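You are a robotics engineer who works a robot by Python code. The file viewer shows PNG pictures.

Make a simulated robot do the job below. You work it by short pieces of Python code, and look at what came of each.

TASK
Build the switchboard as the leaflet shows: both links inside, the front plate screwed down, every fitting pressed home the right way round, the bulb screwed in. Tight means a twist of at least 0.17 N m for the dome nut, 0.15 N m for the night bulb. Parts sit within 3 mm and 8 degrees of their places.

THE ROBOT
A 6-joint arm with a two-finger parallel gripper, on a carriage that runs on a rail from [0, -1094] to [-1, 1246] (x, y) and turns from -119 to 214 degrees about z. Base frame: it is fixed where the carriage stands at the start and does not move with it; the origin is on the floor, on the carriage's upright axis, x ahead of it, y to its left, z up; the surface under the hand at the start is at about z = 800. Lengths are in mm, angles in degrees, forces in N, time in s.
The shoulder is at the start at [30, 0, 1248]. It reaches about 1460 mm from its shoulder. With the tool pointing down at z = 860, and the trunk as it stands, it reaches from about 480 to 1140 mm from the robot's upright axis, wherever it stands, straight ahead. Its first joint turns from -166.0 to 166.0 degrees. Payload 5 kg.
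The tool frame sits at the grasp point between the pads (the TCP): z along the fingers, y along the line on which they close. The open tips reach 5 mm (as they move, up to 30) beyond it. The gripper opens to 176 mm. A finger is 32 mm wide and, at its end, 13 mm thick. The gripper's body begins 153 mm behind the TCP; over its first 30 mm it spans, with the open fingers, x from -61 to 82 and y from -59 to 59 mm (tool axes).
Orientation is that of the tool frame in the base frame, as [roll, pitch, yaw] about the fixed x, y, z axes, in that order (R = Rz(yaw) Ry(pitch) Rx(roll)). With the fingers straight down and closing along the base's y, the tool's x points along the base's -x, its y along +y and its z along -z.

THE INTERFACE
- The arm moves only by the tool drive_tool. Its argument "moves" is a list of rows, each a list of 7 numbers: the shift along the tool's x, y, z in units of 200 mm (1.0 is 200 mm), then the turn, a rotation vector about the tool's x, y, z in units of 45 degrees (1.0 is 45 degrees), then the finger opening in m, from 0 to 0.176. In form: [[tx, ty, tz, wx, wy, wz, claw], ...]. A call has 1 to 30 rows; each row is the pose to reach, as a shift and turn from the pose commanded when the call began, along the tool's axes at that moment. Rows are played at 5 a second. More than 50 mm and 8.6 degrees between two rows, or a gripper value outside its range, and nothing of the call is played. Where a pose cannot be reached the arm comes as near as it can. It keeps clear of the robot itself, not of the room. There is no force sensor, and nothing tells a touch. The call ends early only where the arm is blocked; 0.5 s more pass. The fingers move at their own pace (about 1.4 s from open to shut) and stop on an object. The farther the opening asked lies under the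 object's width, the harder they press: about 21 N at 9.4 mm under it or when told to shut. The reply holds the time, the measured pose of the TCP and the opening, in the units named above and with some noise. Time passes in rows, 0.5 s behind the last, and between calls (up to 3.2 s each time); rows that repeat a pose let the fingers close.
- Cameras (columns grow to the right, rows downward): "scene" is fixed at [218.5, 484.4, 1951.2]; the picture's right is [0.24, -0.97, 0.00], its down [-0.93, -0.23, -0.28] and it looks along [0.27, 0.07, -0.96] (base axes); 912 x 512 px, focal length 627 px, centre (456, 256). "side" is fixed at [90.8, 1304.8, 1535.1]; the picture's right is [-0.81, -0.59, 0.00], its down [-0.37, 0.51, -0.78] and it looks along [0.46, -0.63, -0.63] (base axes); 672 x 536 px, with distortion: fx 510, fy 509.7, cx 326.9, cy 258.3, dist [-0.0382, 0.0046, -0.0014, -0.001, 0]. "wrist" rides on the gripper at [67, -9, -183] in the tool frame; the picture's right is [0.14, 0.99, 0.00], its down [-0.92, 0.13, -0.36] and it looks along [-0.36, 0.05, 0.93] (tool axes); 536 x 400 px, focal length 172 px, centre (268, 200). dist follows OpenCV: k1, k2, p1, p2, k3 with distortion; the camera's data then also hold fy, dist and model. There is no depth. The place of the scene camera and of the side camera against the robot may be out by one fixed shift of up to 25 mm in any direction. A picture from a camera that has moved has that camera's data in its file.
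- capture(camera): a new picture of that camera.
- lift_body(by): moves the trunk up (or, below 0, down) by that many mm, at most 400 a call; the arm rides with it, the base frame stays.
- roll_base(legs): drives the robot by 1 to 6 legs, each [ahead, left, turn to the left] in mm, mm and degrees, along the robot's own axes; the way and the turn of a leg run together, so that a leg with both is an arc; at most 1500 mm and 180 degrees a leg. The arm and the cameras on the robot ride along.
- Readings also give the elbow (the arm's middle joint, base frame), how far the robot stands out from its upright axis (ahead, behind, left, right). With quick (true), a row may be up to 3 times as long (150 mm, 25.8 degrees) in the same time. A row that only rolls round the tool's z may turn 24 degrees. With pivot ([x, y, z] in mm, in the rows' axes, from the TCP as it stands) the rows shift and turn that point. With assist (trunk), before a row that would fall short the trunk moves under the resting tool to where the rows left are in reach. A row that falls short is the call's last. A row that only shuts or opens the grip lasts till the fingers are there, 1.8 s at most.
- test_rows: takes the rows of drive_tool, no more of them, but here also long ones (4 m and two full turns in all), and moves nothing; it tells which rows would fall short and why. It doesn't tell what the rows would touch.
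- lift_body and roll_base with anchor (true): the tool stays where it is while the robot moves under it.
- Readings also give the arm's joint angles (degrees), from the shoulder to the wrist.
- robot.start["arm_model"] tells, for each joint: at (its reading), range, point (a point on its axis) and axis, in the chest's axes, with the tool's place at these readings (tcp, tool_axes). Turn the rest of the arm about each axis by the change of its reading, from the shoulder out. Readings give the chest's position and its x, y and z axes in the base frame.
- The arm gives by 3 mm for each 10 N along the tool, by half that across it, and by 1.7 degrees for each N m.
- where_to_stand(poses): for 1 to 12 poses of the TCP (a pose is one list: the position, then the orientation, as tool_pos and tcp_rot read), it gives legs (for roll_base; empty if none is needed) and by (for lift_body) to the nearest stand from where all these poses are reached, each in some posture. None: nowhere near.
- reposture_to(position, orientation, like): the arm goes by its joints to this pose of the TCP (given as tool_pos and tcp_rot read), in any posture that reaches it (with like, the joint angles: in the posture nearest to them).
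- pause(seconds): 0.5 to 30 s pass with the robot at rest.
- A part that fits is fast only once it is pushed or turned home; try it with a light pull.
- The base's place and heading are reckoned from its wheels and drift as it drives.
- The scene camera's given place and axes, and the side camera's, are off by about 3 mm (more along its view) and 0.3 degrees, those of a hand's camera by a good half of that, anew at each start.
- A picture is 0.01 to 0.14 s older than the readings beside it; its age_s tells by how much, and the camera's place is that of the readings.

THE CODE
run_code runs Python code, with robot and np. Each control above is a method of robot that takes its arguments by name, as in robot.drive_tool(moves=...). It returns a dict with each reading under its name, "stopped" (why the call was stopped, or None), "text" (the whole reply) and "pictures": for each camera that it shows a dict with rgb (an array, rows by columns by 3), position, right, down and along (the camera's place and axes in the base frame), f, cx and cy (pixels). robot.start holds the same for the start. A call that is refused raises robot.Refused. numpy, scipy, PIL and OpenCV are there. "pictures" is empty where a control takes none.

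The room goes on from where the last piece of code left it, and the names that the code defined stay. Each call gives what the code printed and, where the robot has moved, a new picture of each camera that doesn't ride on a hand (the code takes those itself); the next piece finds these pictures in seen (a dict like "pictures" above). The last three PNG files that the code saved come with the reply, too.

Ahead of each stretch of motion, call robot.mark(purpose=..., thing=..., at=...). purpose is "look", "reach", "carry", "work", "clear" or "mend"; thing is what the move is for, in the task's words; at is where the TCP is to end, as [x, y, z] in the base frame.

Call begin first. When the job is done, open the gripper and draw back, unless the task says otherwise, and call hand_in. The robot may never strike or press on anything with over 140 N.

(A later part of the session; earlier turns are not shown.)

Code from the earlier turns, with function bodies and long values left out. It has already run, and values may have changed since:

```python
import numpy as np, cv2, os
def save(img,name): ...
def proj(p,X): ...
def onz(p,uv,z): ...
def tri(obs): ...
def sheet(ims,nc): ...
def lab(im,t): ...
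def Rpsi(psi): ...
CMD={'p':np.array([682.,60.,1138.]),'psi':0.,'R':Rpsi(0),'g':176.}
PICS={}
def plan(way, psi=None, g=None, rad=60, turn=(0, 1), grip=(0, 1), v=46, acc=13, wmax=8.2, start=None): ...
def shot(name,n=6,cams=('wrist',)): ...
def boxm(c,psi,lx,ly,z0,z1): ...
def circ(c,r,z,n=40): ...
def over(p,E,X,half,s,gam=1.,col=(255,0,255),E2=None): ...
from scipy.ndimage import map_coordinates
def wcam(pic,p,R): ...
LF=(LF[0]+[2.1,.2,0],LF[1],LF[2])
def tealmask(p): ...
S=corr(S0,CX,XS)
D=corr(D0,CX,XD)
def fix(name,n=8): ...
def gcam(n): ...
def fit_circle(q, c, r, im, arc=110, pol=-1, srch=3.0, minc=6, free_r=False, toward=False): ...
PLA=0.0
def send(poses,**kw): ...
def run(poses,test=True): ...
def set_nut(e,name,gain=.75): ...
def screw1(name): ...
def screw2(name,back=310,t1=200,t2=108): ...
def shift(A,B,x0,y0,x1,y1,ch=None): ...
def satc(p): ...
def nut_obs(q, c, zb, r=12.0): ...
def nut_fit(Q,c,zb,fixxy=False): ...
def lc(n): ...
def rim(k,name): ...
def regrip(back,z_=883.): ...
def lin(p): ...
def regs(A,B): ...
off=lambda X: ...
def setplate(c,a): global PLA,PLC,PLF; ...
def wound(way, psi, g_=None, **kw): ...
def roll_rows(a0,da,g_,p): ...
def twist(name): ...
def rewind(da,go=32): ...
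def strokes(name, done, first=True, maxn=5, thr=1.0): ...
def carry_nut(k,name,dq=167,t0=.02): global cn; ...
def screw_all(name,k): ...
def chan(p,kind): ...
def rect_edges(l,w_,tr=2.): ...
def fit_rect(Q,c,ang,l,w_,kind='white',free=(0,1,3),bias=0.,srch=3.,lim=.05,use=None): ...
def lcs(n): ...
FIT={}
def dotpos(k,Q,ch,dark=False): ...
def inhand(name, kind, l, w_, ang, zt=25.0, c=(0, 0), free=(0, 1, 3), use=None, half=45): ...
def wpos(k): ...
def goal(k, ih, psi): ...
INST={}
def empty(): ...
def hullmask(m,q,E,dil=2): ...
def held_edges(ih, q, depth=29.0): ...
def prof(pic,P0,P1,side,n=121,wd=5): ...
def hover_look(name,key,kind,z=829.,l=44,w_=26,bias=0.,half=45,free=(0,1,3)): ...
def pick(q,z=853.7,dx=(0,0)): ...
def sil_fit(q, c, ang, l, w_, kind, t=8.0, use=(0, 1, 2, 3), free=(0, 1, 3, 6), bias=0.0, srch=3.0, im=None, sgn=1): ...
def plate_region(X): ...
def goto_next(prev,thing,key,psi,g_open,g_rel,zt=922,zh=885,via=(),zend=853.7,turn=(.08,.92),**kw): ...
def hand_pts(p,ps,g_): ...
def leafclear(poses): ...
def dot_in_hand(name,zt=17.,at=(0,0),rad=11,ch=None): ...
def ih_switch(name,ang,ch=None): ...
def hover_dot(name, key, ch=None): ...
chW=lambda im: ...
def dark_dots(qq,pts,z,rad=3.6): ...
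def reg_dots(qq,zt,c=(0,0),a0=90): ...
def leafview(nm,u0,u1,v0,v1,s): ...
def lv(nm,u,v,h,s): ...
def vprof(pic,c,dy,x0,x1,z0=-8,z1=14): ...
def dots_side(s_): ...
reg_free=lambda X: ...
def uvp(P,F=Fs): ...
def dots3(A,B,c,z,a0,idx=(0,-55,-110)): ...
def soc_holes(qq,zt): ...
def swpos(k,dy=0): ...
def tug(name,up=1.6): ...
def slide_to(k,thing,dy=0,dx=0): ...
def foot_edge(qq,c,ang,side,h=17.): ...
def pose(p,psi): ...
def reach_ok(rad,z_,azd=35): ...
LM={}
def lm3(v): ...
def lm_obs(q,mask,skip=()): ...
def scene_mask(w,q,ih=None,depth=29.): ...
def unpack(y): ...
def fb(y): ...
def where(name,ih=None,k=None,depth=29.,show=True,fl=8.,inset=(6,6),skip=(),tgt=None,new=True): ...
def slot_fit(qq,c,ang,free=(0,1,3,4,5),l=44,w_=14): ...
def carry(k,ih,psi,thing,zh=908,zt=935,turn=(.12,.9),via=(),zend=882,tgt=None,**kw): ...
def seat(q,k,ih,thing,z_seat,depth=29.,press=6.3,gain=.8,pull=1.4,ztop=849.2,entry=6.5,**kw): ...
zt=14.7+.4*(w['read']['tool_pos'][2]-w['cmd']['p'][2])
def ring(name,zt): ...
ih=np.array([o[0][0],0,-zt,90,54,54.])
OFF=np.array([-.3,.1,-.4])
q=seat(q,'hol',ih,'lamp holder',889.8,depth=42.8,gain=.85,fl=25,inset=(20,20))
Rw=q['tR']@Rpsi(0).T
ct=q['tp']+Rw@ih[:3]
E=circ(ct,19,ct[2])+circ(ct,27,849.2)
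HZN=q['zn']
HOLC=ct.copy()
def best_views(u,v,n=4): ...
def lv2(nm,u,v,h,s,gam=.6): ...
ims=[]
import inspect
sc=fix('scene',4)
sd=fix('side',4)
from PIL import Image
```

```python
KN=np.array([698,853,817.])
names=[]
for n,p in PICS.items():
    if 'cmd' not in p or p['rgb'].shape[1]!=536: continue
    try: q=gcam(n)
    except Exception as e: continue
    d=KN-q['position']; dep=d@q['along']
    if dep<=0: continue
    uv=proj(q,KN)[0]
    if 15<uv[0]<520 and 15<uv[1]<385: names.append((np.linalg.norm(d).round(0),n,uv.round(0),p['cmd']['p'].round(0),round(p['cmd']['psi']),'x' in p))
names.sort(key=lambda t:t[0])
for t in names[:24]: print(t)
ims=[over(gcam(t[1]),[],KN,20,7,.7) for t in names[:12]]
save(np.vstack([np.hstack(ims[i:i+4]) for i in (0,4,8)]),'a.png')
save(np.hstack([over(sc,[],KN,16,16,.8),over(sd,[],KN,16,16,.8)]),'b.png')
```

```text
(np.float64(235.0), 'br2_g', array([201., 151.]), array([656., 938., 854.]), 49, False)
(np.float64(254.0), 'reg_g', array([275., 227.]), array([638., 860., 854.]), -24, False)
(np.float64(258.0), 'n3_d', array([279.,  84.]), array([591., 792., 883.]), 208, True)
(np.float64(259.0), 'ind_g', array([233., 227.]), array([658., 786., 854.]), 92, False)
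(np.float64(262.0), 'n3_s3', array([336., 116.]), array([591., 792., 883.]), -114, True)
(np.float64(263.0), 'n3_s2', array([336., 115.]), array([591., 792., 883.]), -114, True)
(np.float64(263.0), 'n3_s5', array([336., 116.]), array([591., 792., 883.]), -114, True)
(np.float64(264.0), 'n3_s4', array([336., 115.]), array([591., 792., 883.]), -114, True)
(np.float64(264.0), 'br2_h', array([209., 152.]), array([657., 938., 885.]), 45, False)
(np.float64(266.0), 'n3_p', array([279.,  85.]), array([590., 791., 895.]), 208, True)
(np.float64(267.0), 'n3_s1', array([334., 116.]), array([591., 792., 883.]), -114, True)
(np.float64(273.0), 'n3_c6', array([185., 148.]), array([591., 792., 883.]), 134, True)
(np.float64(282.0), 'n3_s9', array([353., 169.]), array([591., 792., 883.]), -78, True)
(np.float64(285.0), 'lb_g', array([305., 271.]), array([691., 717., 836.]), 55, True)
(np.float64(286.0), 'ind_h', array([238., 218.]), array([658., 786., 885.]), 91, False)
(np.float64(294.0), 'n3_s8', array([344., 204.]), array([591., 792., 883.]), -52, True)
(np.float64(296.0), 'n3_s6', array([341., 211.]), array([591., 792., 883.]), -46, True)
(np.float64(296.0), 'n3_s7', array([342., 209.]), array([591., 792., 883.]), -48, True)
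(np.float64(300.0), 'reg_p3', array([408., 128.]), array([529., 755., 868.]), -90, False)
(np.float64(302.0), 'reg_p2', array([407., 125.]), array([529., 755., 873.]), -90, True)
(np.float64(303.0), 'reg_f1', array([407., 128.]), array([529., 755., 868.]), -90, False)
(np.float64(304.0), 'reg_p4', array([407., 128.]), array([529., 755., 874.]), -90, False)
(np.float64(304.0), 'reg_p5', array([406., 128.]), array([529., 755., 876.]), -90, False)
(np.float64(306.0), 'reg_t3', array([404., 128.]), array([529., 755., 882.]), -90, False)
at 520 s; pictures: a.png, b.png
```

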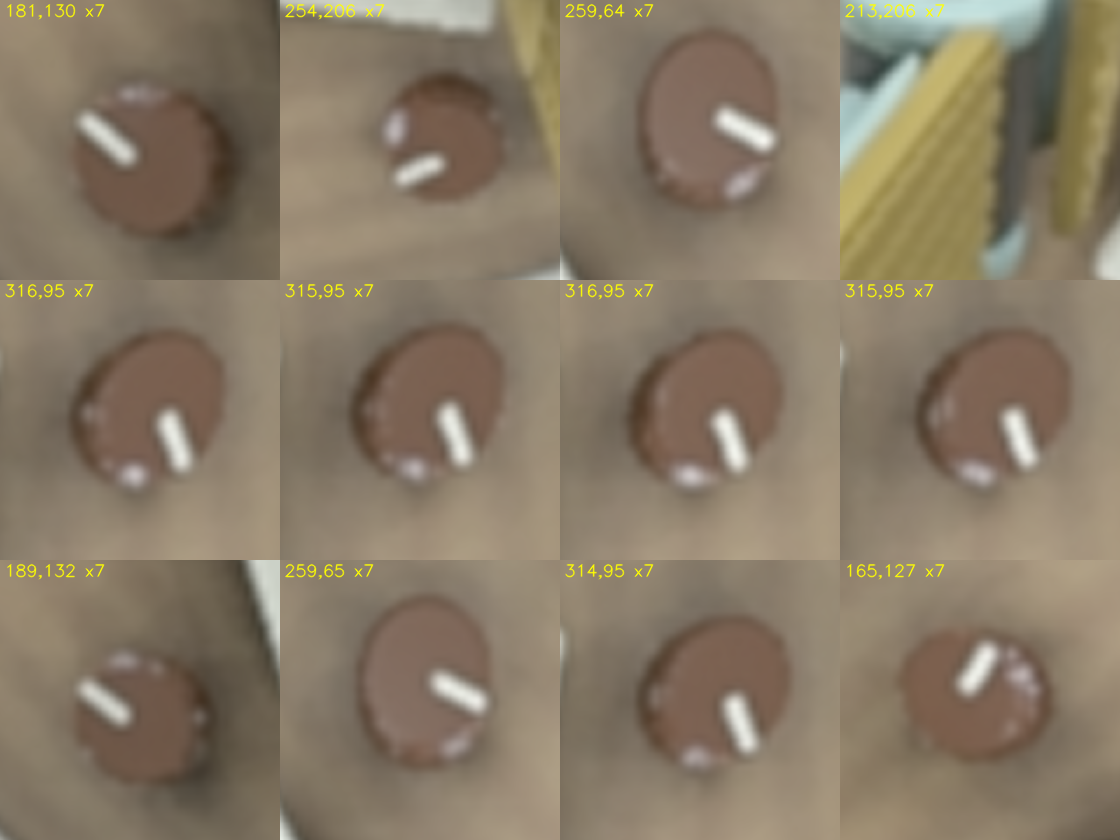

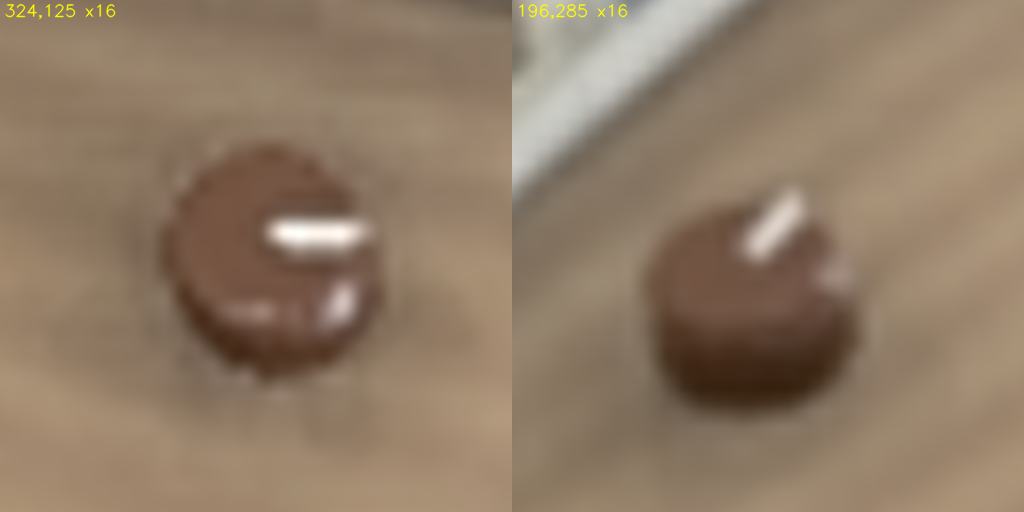

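```python
from scipy import ndimage as ndi
def pointer(q,X,half=14):
    uv=proj(q,X)[0]; x0=int(uv[0]-half); y0=int(uv[1]-half)
    a=q['rgb'][y0:y0+2*half,x0:x0+2*half].astype(float); g_=a[...,1]
    th=(np.percentile(g_,20)+g_.max())/2+10
    L,n=ndi.label(g_>th); best=None
    for i in range(1,n+1):
        m=L==i; s_=((g_-th)*m).sum()
        if best is None or s_>best[0]: best=(s_,m)
    m=ndi.binary_dilation(best[1],iterations=1); lo=np.percentile(g_,40); w=np.clip((g_-lo)/(g_.max()-lo)-.2,0,None)*m
    yy,xx=np.mgrid[:2*half,:2*half]; c=np.array([(w*xx).sum(),(w*yy).sum()])/w.sum()
    C=np.cov(np.c_[xx.ravel(),yy.ravel()].T,aweights=w.ravel()); ev,V=np.linalg.eigh(C)
    return c+[x0+.5,y0+.5],V[:,1]*np.sqrt(3*ev[1])
Q={n:gcam(n) for n in ['br2_g','reg_g','n3_d','n3_s3','br2_h','n3_c6','n3_s9','n3_s8','reg_p2']}; Q['sc']=sc; Q['sd']=sd
ob={n:pointer(q,KN+[1,-6,0],12 if n not in('sc','sd') else 8) for n,q in Q.items()}
X,res=tri([(Q[n],ob[n][0]) for n in Q]); print(X.round(2),dict(zip(Q,res)))
for n in Q:
    a,b=[onz(Q[n],ob[n][0]+s*ob[n][1],X[2]) for s in(-1,1)]; a=np.ravel(a); b=np.ravel(b)
    if a[1]<b[1]: a,b=b,a
    print(n,a.round(1),b.round(1),np.degrees(np.arctan2(*(b-a)[1::-1])).round(1))
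KP=X
```

```text
[703.9  848.44 815.26] {'br2_g': array([-0.39,  0.23]), 'reg_g': array([-0.87,  0.1 ]), 'n3_d': array([-0.42, -0.07]), 'n3_s3': array([-0.37,  0.19]), 'br2_h': array([ 0.34, -0.09]), 'n3_c6': array([ 0.2 , -0.41]), 'n3_s9': array([-0.29,  0.39]), 'n3_s8': array([-0.  ,  0.41]), 'reg_p2': array([ 2.16, -1.46]), 'sc': array([-0.06,  0.17]), 'sd': array([0.17, 0.58])}
br2_g [702.2 853.4 815.3] [704.4 843.7 815.3] -77.5
reg_g [703.2 854.5 815.3] [705.  844.9 815.3] -78.9
n3_d [703.1 853.  815.3] [705.2 842.9 815.3] -78.0
n3_s3 [703.3 853.5 815.3] [705.5 843.5 815.3] -77.8
br2_h [703.2 853.3 815.3] [705.5 843.2 815.3] -76.7
n3_c6 [702.5 853.9 815.3] [704.8 844.2 815.3] -76.8
n3_s9 [702.9 854.1 815.3] [705.1 844.  815.3] -78.1
n3_s8 [702.3 853.6 815.3] [704.3 844.  815.3] -78.2
reg_p2 [700.9 851.2 815.3] [702.9 841.5 815.3] -78.3
sc [703.  853.8 815.3] [705.6 843.1 815.3] -76.2
sd [704.1 852.6 815.3] [706.8 842.3 815.3] -75.2
at 520 s; pictures: none, as the robot has not moved
```

```python
KN=np.array([702.6,854.3,814.5])
ims=[]
for n in ['br2_g','n3_d','n3_s3','n3_c6','n3_s9','br2_h','sc','sd']:
    q=Q[n]; im=q['rgb'][...,1]*1.0-0.5*q['rgb'][...,0]
    o=fit_circle(q,KN,12,im*3,arc=80,pol=1,free_r=True,srch=2.5,minc=3); print(n,o[0].round(2),round(o[1],2),o[2],round(o[3],2))
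    ims.append(over(q,circ(KN,12,814.5),KN,15 if n not in('sc','sd') else 10,10 if n not in('sc','sd') else 15,.7,E2=circ(KN,12,800.2)))
save(np.vstack([np.hstack(ims[:4]),np.hstack(ims[4:])]),'a.png')
RC=wpos('reg'); print(RC)
E=circ(RC,3,869)+circ(RC,3,858)
ims=[over(sc,[],RC+[0,0,10],20,10),over(sd,[],RC+[0,0,10],20,10),over(gcam('soc_t3'),[],RC+[0,0,10],20,10)]
ims2=[over(sc,E,RC+[0,0,10],20,10),over(sd,E,RC+[0,0,10],20,10),over(gcam('soc_t3'),E,RC+[0,0,10],20,10)]
save(np.vstack([np.hstack(ims),np.hstack(ims2)]),'b.png')
```

```text
br2_g [702.04 856.15 814.5 ] 12.22 31 0.47
n3_d [702.48 854.91 814.5 ] 12.5 33 0.27
n3_s3 [702.33 855.48 814.5 ] 12.48 31 0.31
n3_c6 [701.75 855.54 814.5 ] 12.64 33 0.52
n3_s9 [700.73 855.59 814.5 ] 13.4 31 0.5
br2_h [703.4  855.07 814.5 ] 11.98 31 0.44
sc [702.44 855.05 814.5 ] 12.35 33 0.57
sd [703.77 855.37 814.5 ] 11.85 33 0.3
[529.43204291 753.85715877 849.2       ]
at 520 s; pictures: a.png, b.png
```

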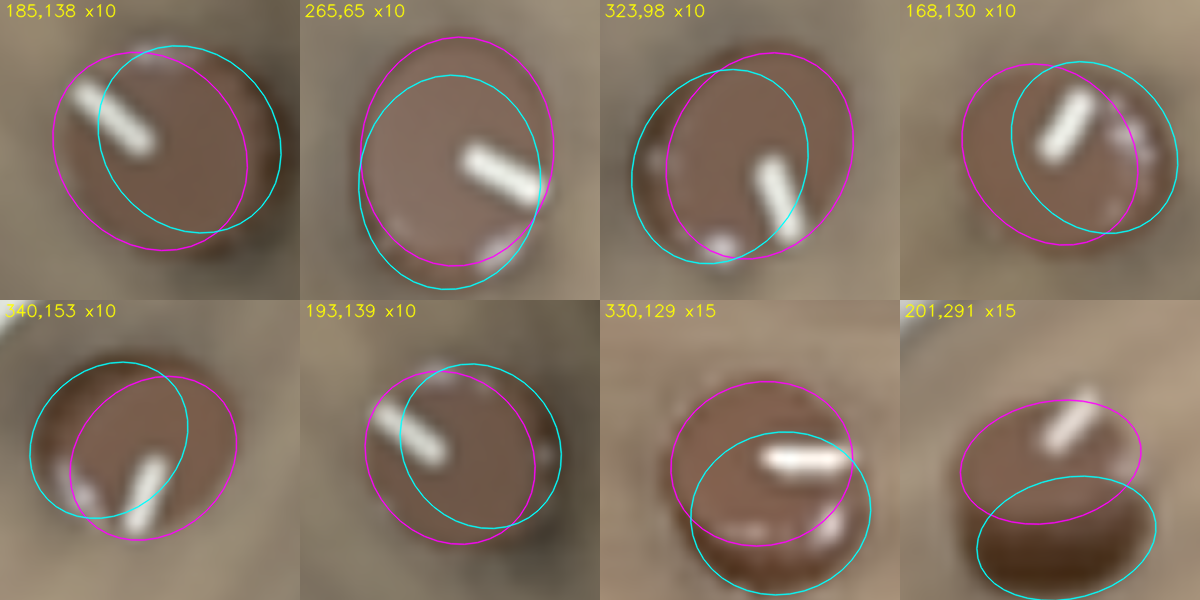

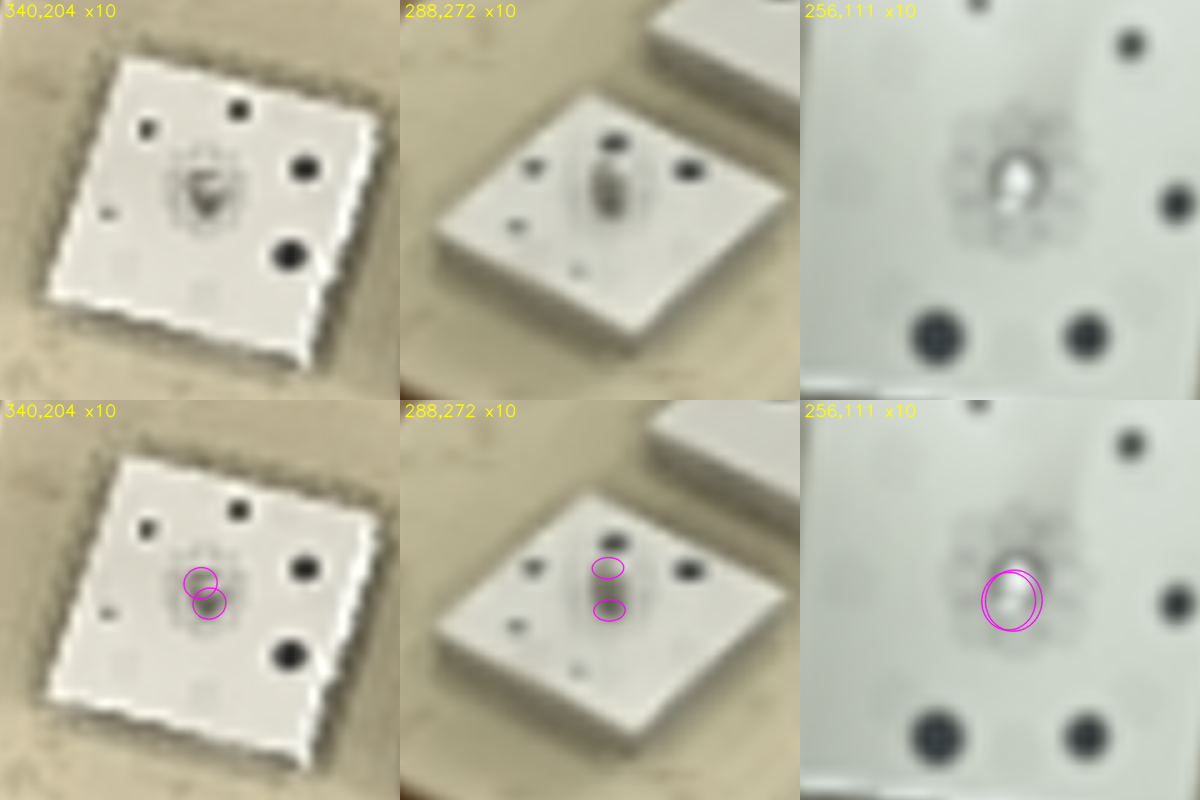

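```python
KN=np.array([702.5,855.2,814.5]); KH=-77.6
def views(X,nmax=24,mx=1e9):
    out=[]
    for n,p in PICS.items():
        if 'cmd' not in p or p['rgb'].shape[1]!=536: continue
        try: q=gcam(n)
        except Exception as e: continue
        d=X-q['position']
        if d@q['along']<=0: continue
        uv=proj(q,X)[0]
        if 20<uv[0]<516 and 20<uv[1]<380: out.append((float(np.linalg.norm(d).round(0)),n,uv.round(0).tolist(),q['position'].round(0).tolist(),round(p['cmd']['psi']),'x' in p))
    out.sort(key=lambda t:t[0]); return out[:nmax]
FC=FIT['FC'][:3].copy()
V=views(FC,60)
for t in V[:40]: print(t)
save(np.hstack([over(sc,[],FC,24,12,1.),over(D,[],FC,24,12,1.),over(sd,[],FC,24,12,1.)]),'b.png')
```

```text
(234.0, 'n1_g', [261.0, 243.0], [570.0, 292.0, 1016.0], 100, False)
(234.0, 'n1_c', [261.0, 242.0], [569.0, 292.0, 1017.0], 100, False)
(242.0, 'n1_o2', [301.0, 121.0], [580.0, 430.0, 1063.0], 73, True)
(243.0, 'n1_t1', [261.0, 112.0], [544.0, 447.0, 1067.0], 40, True)
(243.0, 'n1_c2', [302.0, 121.0], [581.0, 430.0, 1065.0], 73, True)
(243.0, 'n4_g', [129.0, 154.0], [393.0, 377.0, 1017.0], 92, False)
(243.0, 'n4_c', [129.0, 154.0], [392.0, 377.0, 1016.0], 92, False)
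(244.0, 'n2_g', [304.0, 248.0], [441.0, 306.0, 1017.0], 25, False)
(244.0, 'n2_c', [304.0, 249.0], [441.0, 305.0, 1016.0], 25, False)
(245.0, 'n1_c3', [233.0, 122.0], [529.0, 469.0, 1066.0], 17, True)
(251.0, 'n1_t3', [212.0, 143.0], [520.0, 498.0, 1065.0], -7, True)
(257.0, 'hol_g', [376.0, 165.0], [397.0, 445.0, 1041.0], -91, False)
(261.0, 'n1_t6', [203.0, 171.0], [527.0, 526.0, 1066.0], -33, True)
(274.0, 'n1_t4', [212.0, 206.0], [553.0, 558.0, 1065.0], -67, True)
(274.0, 'n1_t4b', [211.0, 206.0], [553.0, 557.0, 1065.0], -67, True)
(279.0, 'n1_r', [222.0, 219.0], [571.0, 564.0, 1065.0], -83, True)
(280.0, 'n1_t5', [222.0, 220.0], [571.0, 566.0, 1064.0], -83, True)
(280.0, 'n1_t7', [222.0, 219.0], [571.0, 565.0, 1065.0], -83, True)
(280.0, 'n3_g', [403.0, 226.0], [460.0, 234.0, 1016.0], 3, False)
(280.0, 'n3_c', [404.0, 227.0], [459.0, 234.0, 1016.0], 3, False)
(284.0, 'hol_h0', [365.0, 159.0], [396.0, 442.0, 1072.0], -91, False)
(287.0, 'n1_t8', [258.0, 238.0], [618.0, 560.0, 1064.0], -125, True)
(287.0, 'n1_s1299', [261.0, 238.0], [623.0, 560.0, 1063.0], -127, True)
(288.0, 'n1_o', [261.0, 237.0], [623.0, 560.0, 1064.0], -127, True)
(288.0, 'n1_g4', [286.0, 234.0], [645.0, 538.0, 1067.0], 207, True)
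(288.0, 'n1_s965', [261.0, 237.0], [621.0, 560.0, 1064.0], -127, True)
(288.0, 'n1_s1633', [260.0, 238.0], [621.0, 561.0, 1064.0], -127, True)
(288.0, 'n1_r2', [261.0, 238.0], [621.0, 560.0, 1065.0], -127, True)
(289.0, 'n1_t2', [261.0, 238.0], [622.0, 559.0, 1067.0], -127, True)
(289.0, 'n4_d', [380.0, 154.0], [444.0, 550.0, 1069.0], 219, True)
(291.0, 'n1_d', [287.0, 234.0], [646.0, 537.0, 1070.0], 206, True)
(291.0, 'n1_d2', [287.0, 234.0], [646.0, 537.0, 1070.0], 206, True)
(293.0, 'afterroll2', [273.0, 184.0], [516.0, 505.0, 1107.0], -90, True)
(295.0, 'n4_p', [376.0, 152.0], [444.0, 548.0, 1077.0], 219, True)
(298.0, 'n1_p', [287.0, 231.0], [645.0, 536.0, 1079.0], 206, True)
(301.0, 's7_p', [198.0, 230.0], [377.0, 515.0, 1064.0], 0, True)
(301.0, 's7_t', [198.0, 230.0], [377.0, 516.0, 1064.0], 0, True)
(302.0, 'n4_s2', [372.0, 203.0], [418.0, 566.0, 1065.0], -115, True)
(302.0, 'n4_s3', [372.0, 202.0], [418.0, 565.0, 1065.0], -115, True)
(302.0, 'n4_s4', [371.0, 204.0], [416.0, 566.0, 1064.0], -115, True)
at 520 s; pictures: b.png
```

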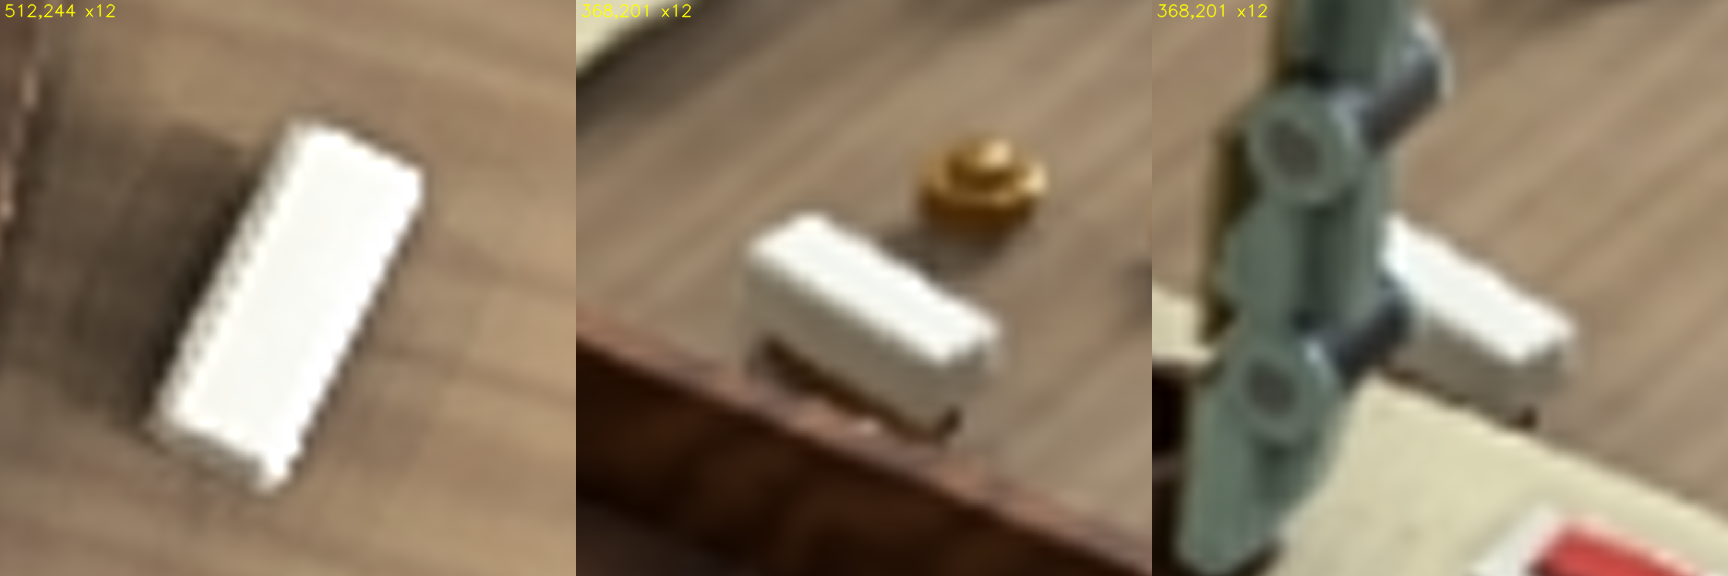

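```python
NS=['n1_t1','n1_c2','n4_g','n2_g','hol_g','n1_t6','n1_t4','afterroll2','n4_d','s7_p','n3_g','hol_t']
QQ={n:gcam(n) for n in NS}
use=[QQ[n] for n in ['n1_t1','n1_c2','n1_t6','n1_t4','afterroll2','n4_d','hol_g','n4_g']]+[sc,D]
x,n,e=fit_rect(use,FC,-12.4,52,20,'white',free=(0,1,2,3,4,5),bias=.3); print(x.round(2),n,e)
XFC=x
E=boxm(x,x[3],x[4],x[5],x[2],x[2]-14); E2=boxm(x,x[3],42,12,800.2,800.2)
ims=[over(QQ[n],[],x[:3]-[0,0,8],30,6,1.) for n in NS]
save(np.vstack([np.hstack(ims[i:i+4]) for i in (0,4,8)]),'a.png')
save(np.hstack([over(sc,E,FC,24,12,1.,E2=E2),over(D,E,FC,24,12,1.,E2=E2),over(QQ['n3_g'],E,FC,24,12,1.,E2=E2)]),'b.png')
```

```text
[536.47 423.15 825.08 -12.47  52.63  20.73] 386 0.78
at 520 s; pictures: a.png, b.png
```

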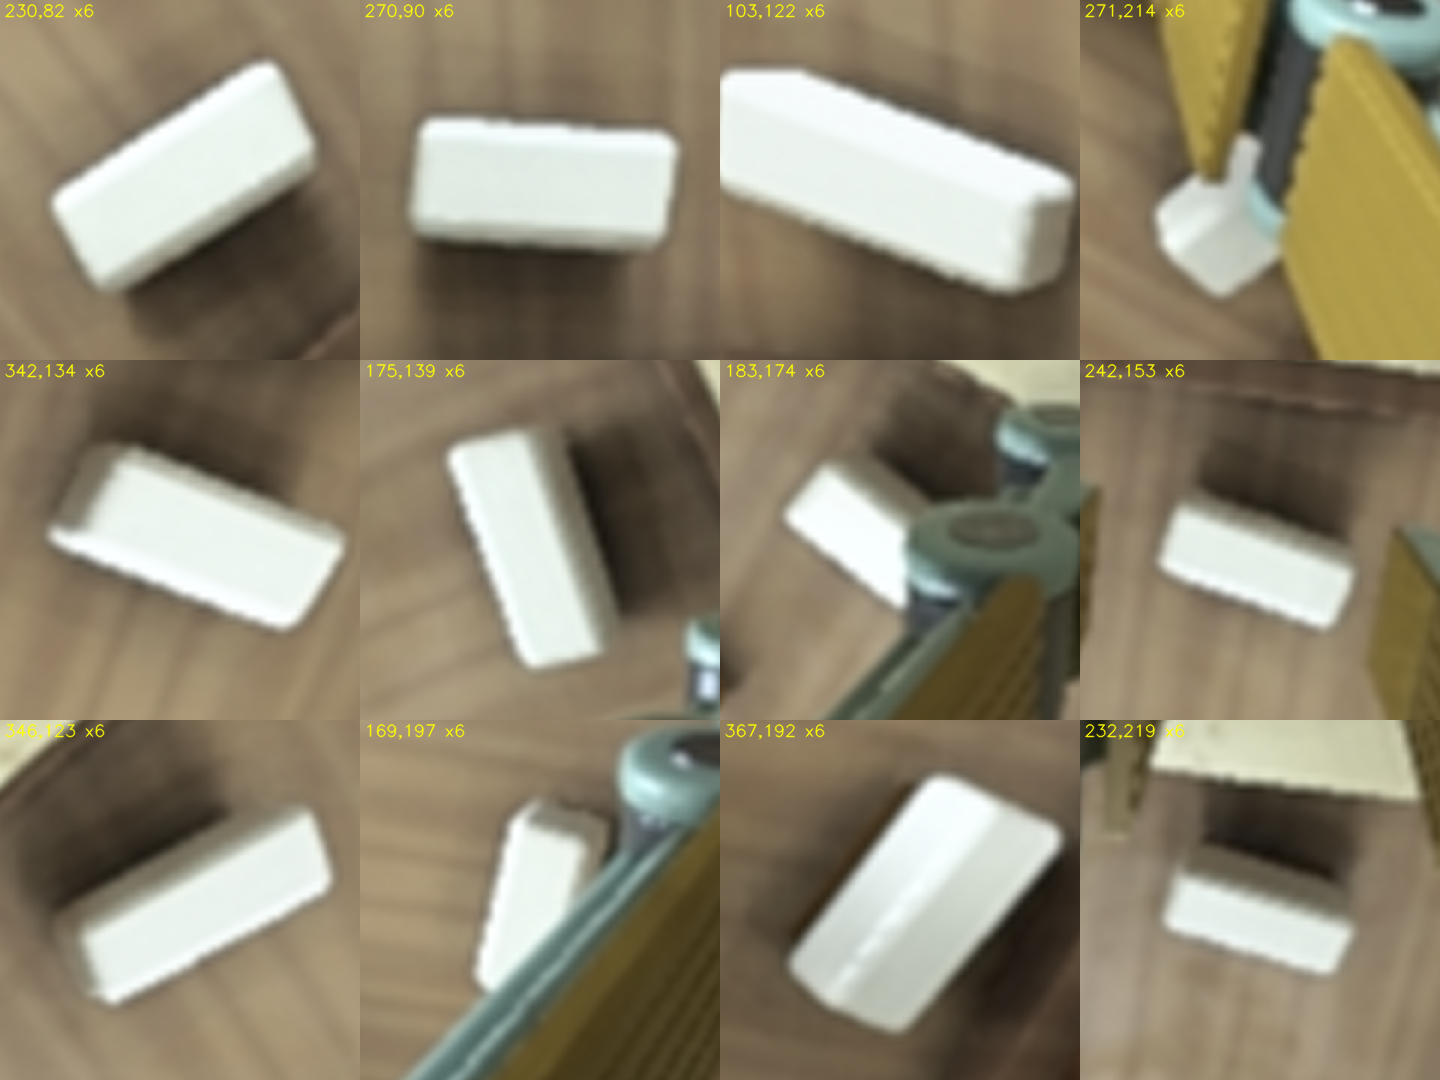

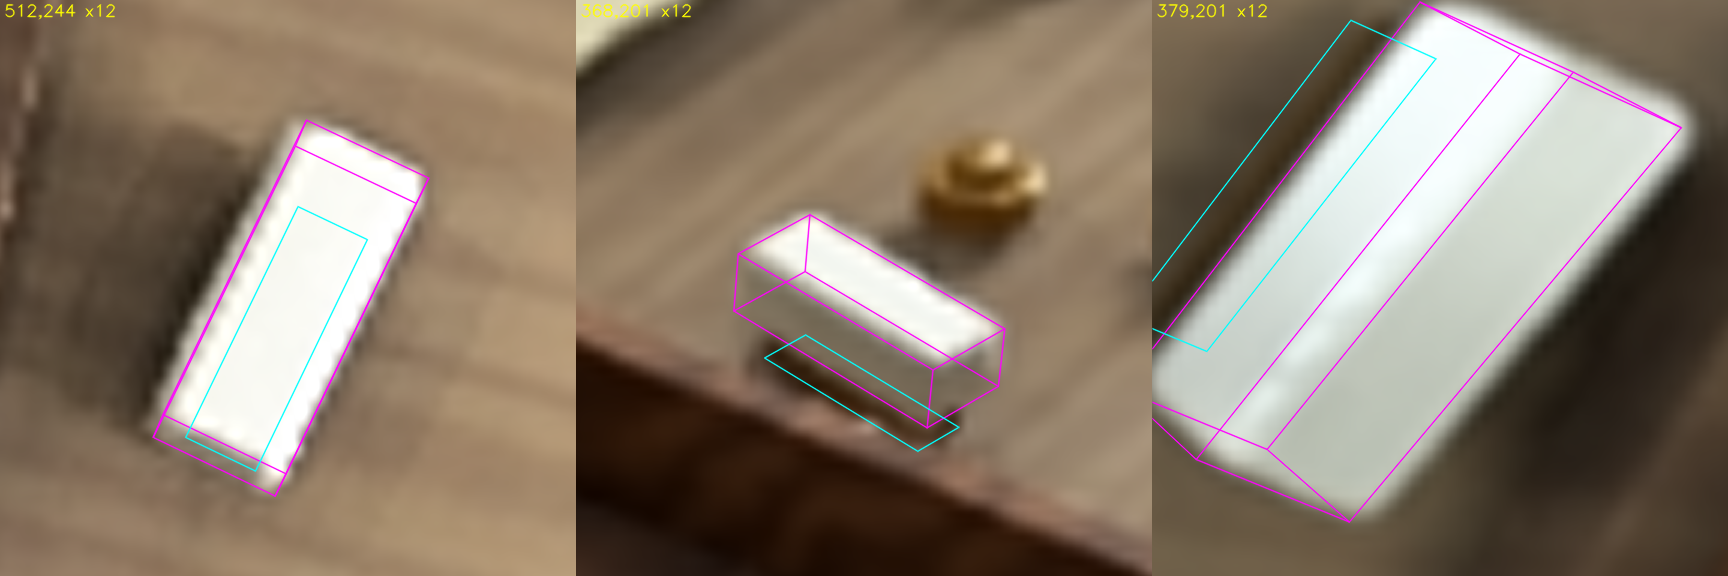

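```python
FIT['FC']=np.r_[XFC[:2],826.,XFC[3],52,20]
p=CMD['p'].copy()
robot.mark(purpose='clear',thing='lamp holder',at=[round(p[0],1),round(p[1],1),925])
send([(np.r_[p[:2],HZN],CMD['psi'],0),(np.r_[p[:2],HZN],CMD['psi'],50)])
tg=XFC[:2]-OFF[:2]
robot.mark(purpose='reach',thing='fuse carrier',at=[round(tg[0],1),round(tg[1],1),845])
P=plan([[p[0],p[1],932],[tg[0],tg[1],932],[tg[0],tg[1],872]],psi=XFC[3],g=42,rad=30,turn=(.16,.88),grip=(.4,.7))
for x_ in P: print(x_[0].round(0),round(x_[1]),x_[2])
r=run(P)
q,xx=hover_look('fc_h','FC','white',z=826,l=52,w_=20,bias=.3)
```

```text
t=520.6 cmd [529.3 551.2 889.3] -90.0 err [-0.5  1.7  0. ] [-0.2  -0.    0.35] gap 50.2 q7 139.5 
[529. 551. 895.] -90 50.0
[529. 550. 913.] -90 50.0
[530. 534. 930.] -88 50.0
[531. 519. 932.] -80 50.0
[532. 506. 932.] -72 50.0
[533. 494. 932.] -64 50.0
[533. 482. 932.] -56 50.0
[534. 470. 932.] -49 50.0
[535. 458. 932.] -41 50.0
[535. 446. 932.] -33 50.0
[536. 435. 928.] -25 42.0
[537. 426. 918.] -17 42.0
[537. 423. 896.] -12 42.0
[537. 423. 878.] -12 42.0
[537. 423. 872.] -12 42
t=524.0 cmd [536.8 423.1 872. ] -12.5 err [-1.2  1.2 -0.7] [-0.15  0.24  0.07] gap 42.2 q7 54.1 
FC wrist fit [535.78 424.12 826.   -12.45  52.    20.  ] 54 0.79  rel. to tcp [-0.19  0.33] dpsi -0.02
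at 524 s; pictures: scene, side, a.png
```

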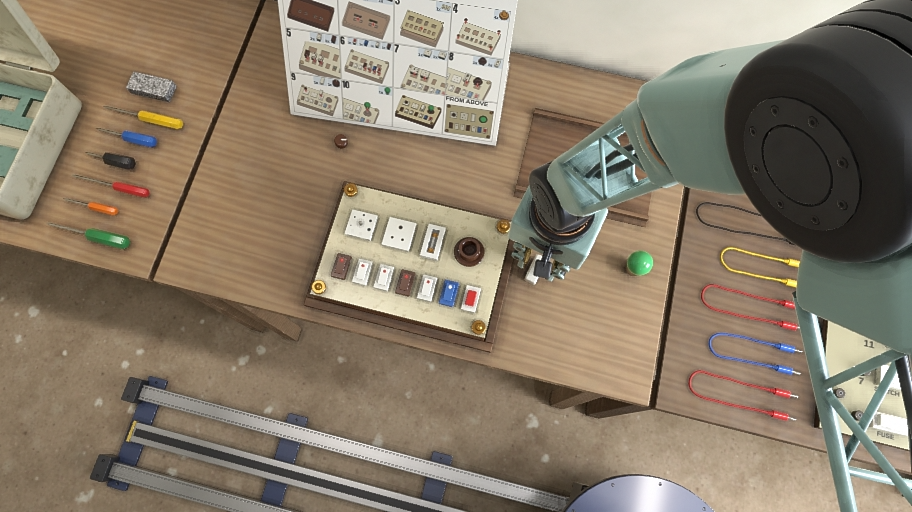

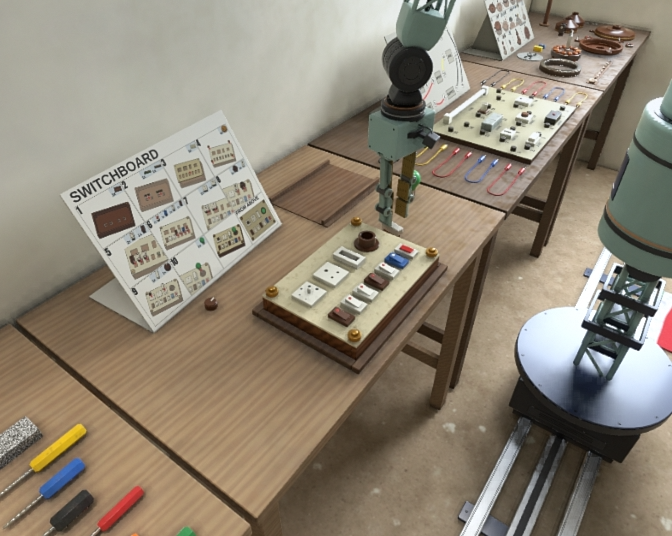

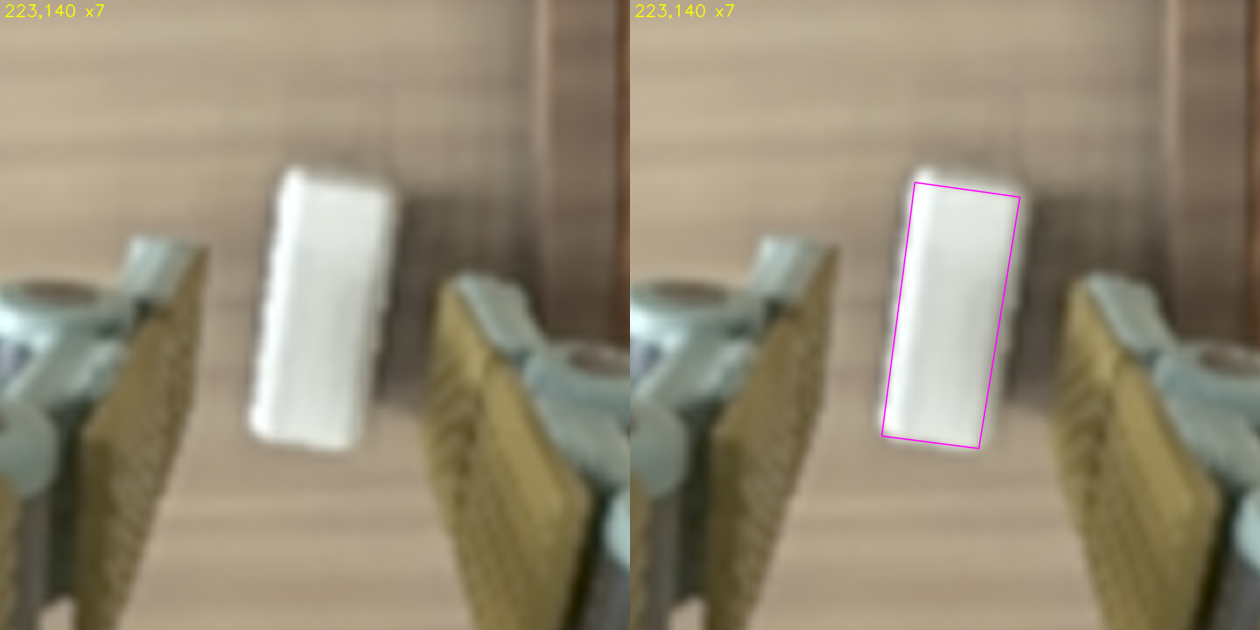

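```python
r=pick(q,z=845.3)
w=shot('fc_g',5); qq=wcam(w,np.zeros(3),Rpsi(0)); zt=CMD['p'][2]+OFF[2]-826
o=sil_fit(qq,np.array([0,0,-zt]),0,52,20,'white',t=13.,use=(0,1,2,3),free=(0,1,3,4,5),bias=.3); print(o)
x=o[0]
save(np.hstack([over(qq,[],x[:3],40,8,1.),over(qq,boxm(x,x[3],x[4],x[5],x[2],x[2]-14),x[:3],40,8,1.)]),'a.png')
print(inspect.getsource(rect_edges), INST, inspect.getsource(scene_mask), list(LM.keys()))
```

```text
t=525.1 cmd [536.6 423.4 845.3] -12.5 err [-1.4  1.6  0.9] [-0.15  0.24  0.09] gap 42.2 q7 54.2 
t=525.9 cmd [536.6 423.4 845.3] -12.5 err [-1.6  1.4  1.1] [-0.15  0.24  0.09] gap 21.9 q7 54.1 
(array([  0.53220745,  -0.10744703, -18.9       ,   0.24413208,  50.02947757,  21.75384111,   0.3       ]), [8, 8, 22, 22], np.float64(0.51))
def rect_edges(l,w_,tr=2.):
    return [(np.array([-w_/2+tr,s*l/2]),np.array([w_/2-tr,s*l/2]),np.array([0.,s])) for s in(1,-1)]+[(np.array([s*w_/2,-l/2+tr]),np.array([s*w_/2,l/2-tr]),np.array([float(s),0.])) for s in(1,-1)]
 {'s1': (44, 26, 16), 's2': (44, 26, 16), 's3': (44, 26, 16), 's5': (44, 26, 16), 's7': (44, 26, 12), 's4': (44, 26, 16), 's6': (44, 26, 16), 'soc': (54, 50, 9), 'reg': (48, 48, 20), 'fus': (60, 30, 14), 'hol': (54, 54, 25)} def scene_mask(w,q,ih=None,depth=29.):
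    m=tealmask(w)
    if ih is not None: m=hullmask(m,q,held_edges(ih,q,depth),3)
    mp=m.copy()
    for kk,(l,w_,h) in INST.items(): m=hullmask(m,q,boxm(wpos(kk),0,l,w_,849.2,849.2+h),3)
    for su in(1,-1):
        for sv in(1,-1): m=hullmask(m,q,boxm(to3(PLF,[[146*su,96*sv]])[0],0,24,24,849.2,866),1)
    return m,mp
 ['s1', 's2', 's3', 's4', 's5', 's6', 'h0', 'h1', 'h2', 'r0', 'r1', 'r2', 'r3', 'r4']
at 526 s; pictures: scene, side, a.png
```

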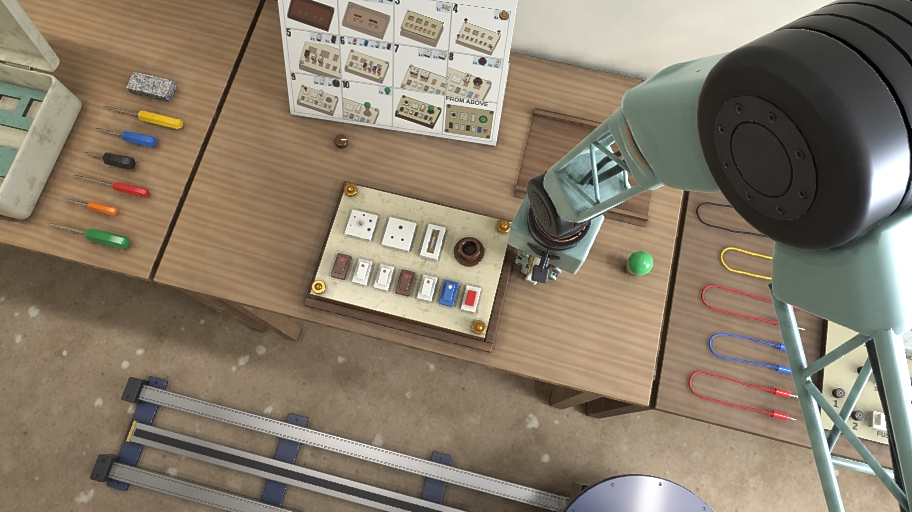

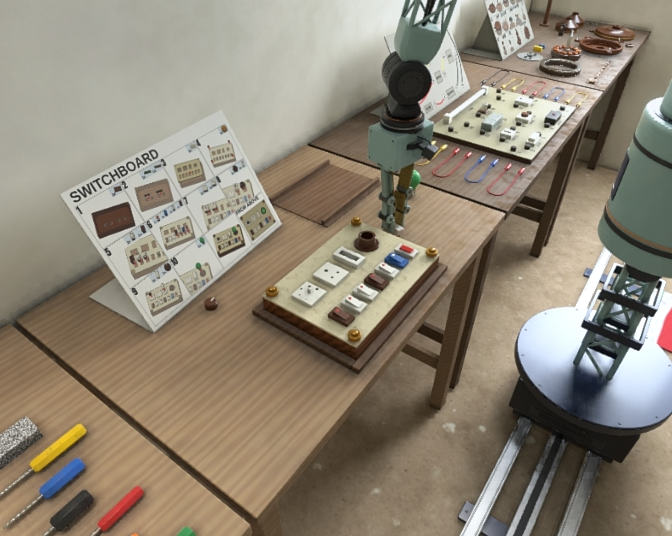

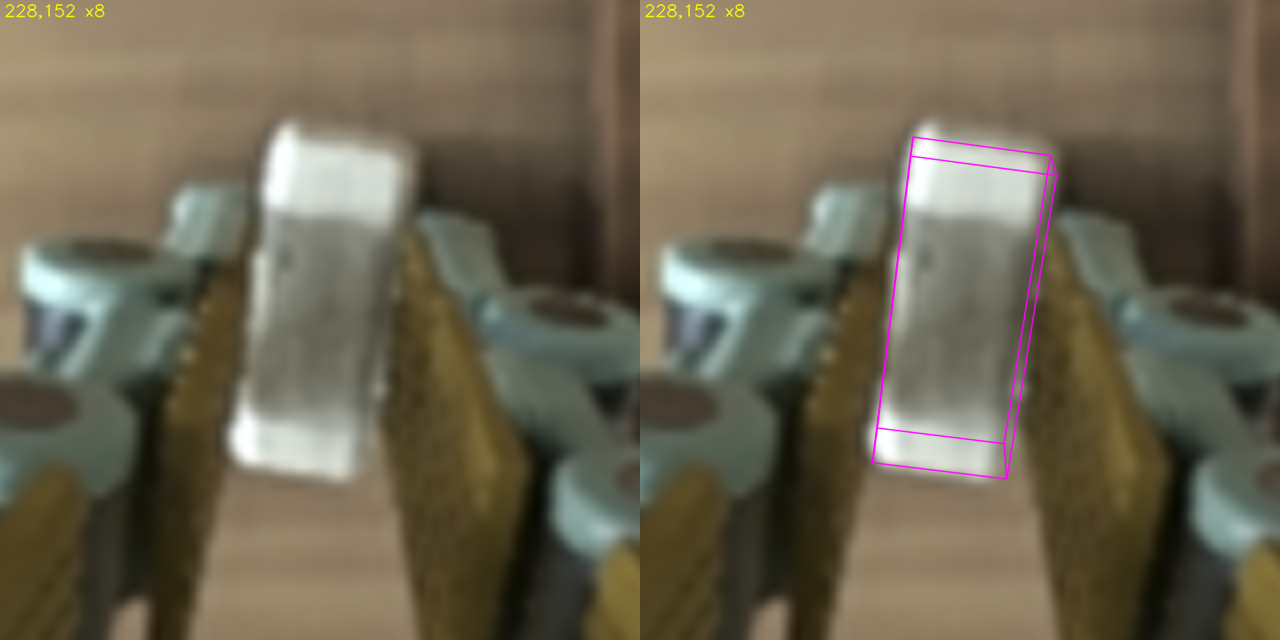

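```python
def lineprof(qq,z,xs,ys,ch=2):
    o=[]
    for x_ in xs:
        uv=proj(qq,np.c_[np.full(len(ys),x_),ys,np.full(len(ys),z)])-.5
        o.append(map_coordinates(qq['rgb'][...,ch],[uv[:,1],uv[:,0]],order=1).mean())
    return np.array(o)
for name,z in(('fc_g',-zt),('fc_h',-(872+OFF[2]-826))):
    qq=wcam(PICS[name],np.zeros(3),Rpsi(0))
    for xs in(np.arange(-34,-22,.5),np.arange(21,30,.5)):
        print(name,[(float(a),int(b)) for a,b in zip(xs,lineprof(qq,z,xs,np.arange(-5,5.1,1)))])
print(qq['position'])
# slot in the seated fuse base, from a stored located picture
for n in['fus_t','hol_h','hol_t']:
    q_=gcam(n); print(n,slot_fit(q_,np.r_[wpos('fus')[:2],863.2],0))
print(wpos('fus'))
```

```text
fc_g [(-34.0, 87), (-33.5, 86), (-33.0, 86), (-32.5, 86), (-32.0, 86), (-31.5, 87), (-31.0, 90), (-30.5, 96), (-30.0, 103), (-29.5, 112), (-29.0, 121), (-28.5, 131), (-28.0, 144), (-27.5, 161), (-27.0, 178), (-26.5, 193), (-26.0, 203), (-25.5, 209), (-25.0, 212), (-24.5, 213), (-24.0, 213), (-23.5, 211), (-23.0, 210), (-22.5, 209)]
fc_g [(21.0, 205), (21.5, 207), (22.0, 208), (22.5, 209), (23.0, 210), (23.5, 209), (24.0, 207), (24.5, 200), (25.0, 188), (25.5, 171), (26.0, 150), (26.5, 130), (27.0, 113), (27.5, 101), (28.0, 94), (28.5, 92), (29.0, 92), (29.5, 92)]
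fc_h [(-34.0, 86), (-33.5, 85), (-33.0, 84), (-32.5, 83), (-32.0, 83), (-31.5, 84), (-31.0, 87), (-30.5, 91), (-30.0, 97), (-29.5, 105), (-29.0, 114), (-28.5, 125), (-28.0, 138), (-27.5, 153), (-27.0, 169), (-26.5, 186), (-26.0, 199), (-25.5, 208), (-25.0, 214), (-24.5, 216), (-24.0, 218), (-23.5, 217), (-23.0, 216), (-22.5, 216)]
fc_h [(21.0, 206), (21.5, 207), (22.0, 208), (22.5, 208), (23.0, 209), (23.5, 208), (24.0, 206), (24.5, 201), (25.0, 193), (25.5, 181), (26.0, 165), (26.5, 147), (27.0, 130), (27.5, 116), (28.0, 106), (28.5, 99), (29.0, 96), (29.5, 95)]
[-68.23442026 -10.30095358 182.19725821]
fus_t (array([529.21030286, 617.6590474 , 863.2       ,  -0.0336916 ,  45.23304841,  14.56499453,  -0.4       ]), [4, 4, 20, 21], np.float64(0.25))
hol_h (array([529.25453487, 617.40406745, 863.2       ,   0.04363748,  45.26075143,  14.17236294,  -0.4       ]), [4, 5, 21, 21], np.float64(0.36))
hol_t (array([529.04492395, 617.3579456 , 863.2       ,  -0.32098517,  44.9956677 ,  14.11515544,  -0.4       ]), [5, 5, 23, 23], np.float64(0.2))
[529.21570439 617.70732146 849.2       ]
at 526 s; pictures: none, as the robot has not moved
```

```python
ihf=np.array([-.4,-.05,-zt,.1,54,22])
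KWF=dict(fl=14.,inset=(11,9))
q=carry('fus',ihf,PLA-.1,'fuse carrier',zh=913.5,zt=937,zend=896,depth=26.,**KWF)
PICS['fc_c']=PICS['fus_h']
```

```text
t=528.3 cmd [529.9 617.7 913.5] -0.2 err [-0.4  1.3  0.1] [-0.    0.   -0.13] gap 21.9 q7 52.8 
located [ 0.08  0.66 -0.52 -0.21 -0.07 -0.13] 13 marks 89 edge points 0.17  true tcp [530.   618.32 912.98]
   part foot [529.65 618.1  868.08] top [529.62 618.2  894.08] -> move by [-0.43 -0.4 ] turn by 0.13
at 528 s; pictures: scene, side, a.png
```

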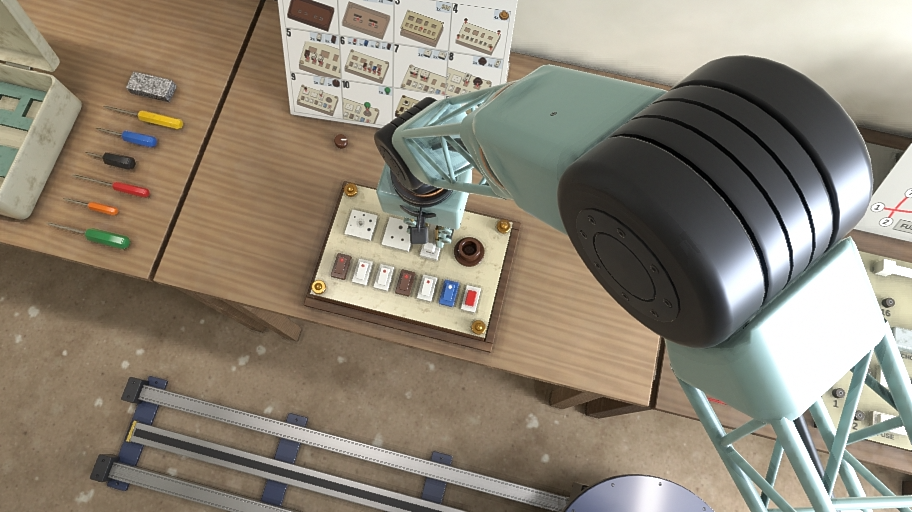

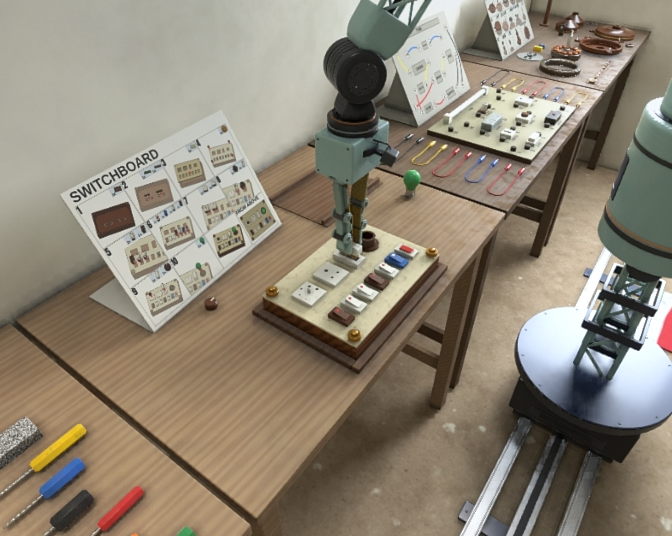

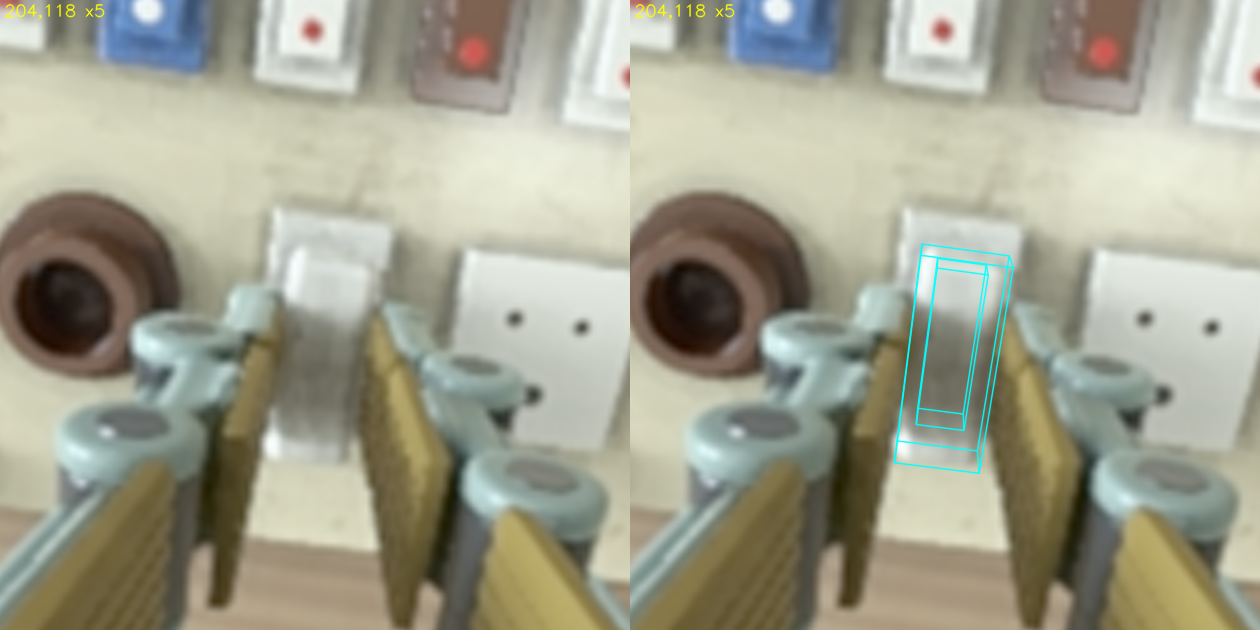

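```python
sd=fix('side',6)
c=np.array([529.63,618.15,894.08])
E=boxm(c,0,54,22,c[2],c[2]-14); E2=boxm(c,0,43,13,c[2]-14,c[2]-26)+boxm(wpos('fus'),0,44.4,14.5,863.2,863.2)
save(np.hstack([over(sd,[],c-[0,0,18],26,13,1.),over(sd,E,c-[0,0,18],26,13,1.,E2=E2)]),'a.png')
```

```text
at 528 s; pictures: a.png
```

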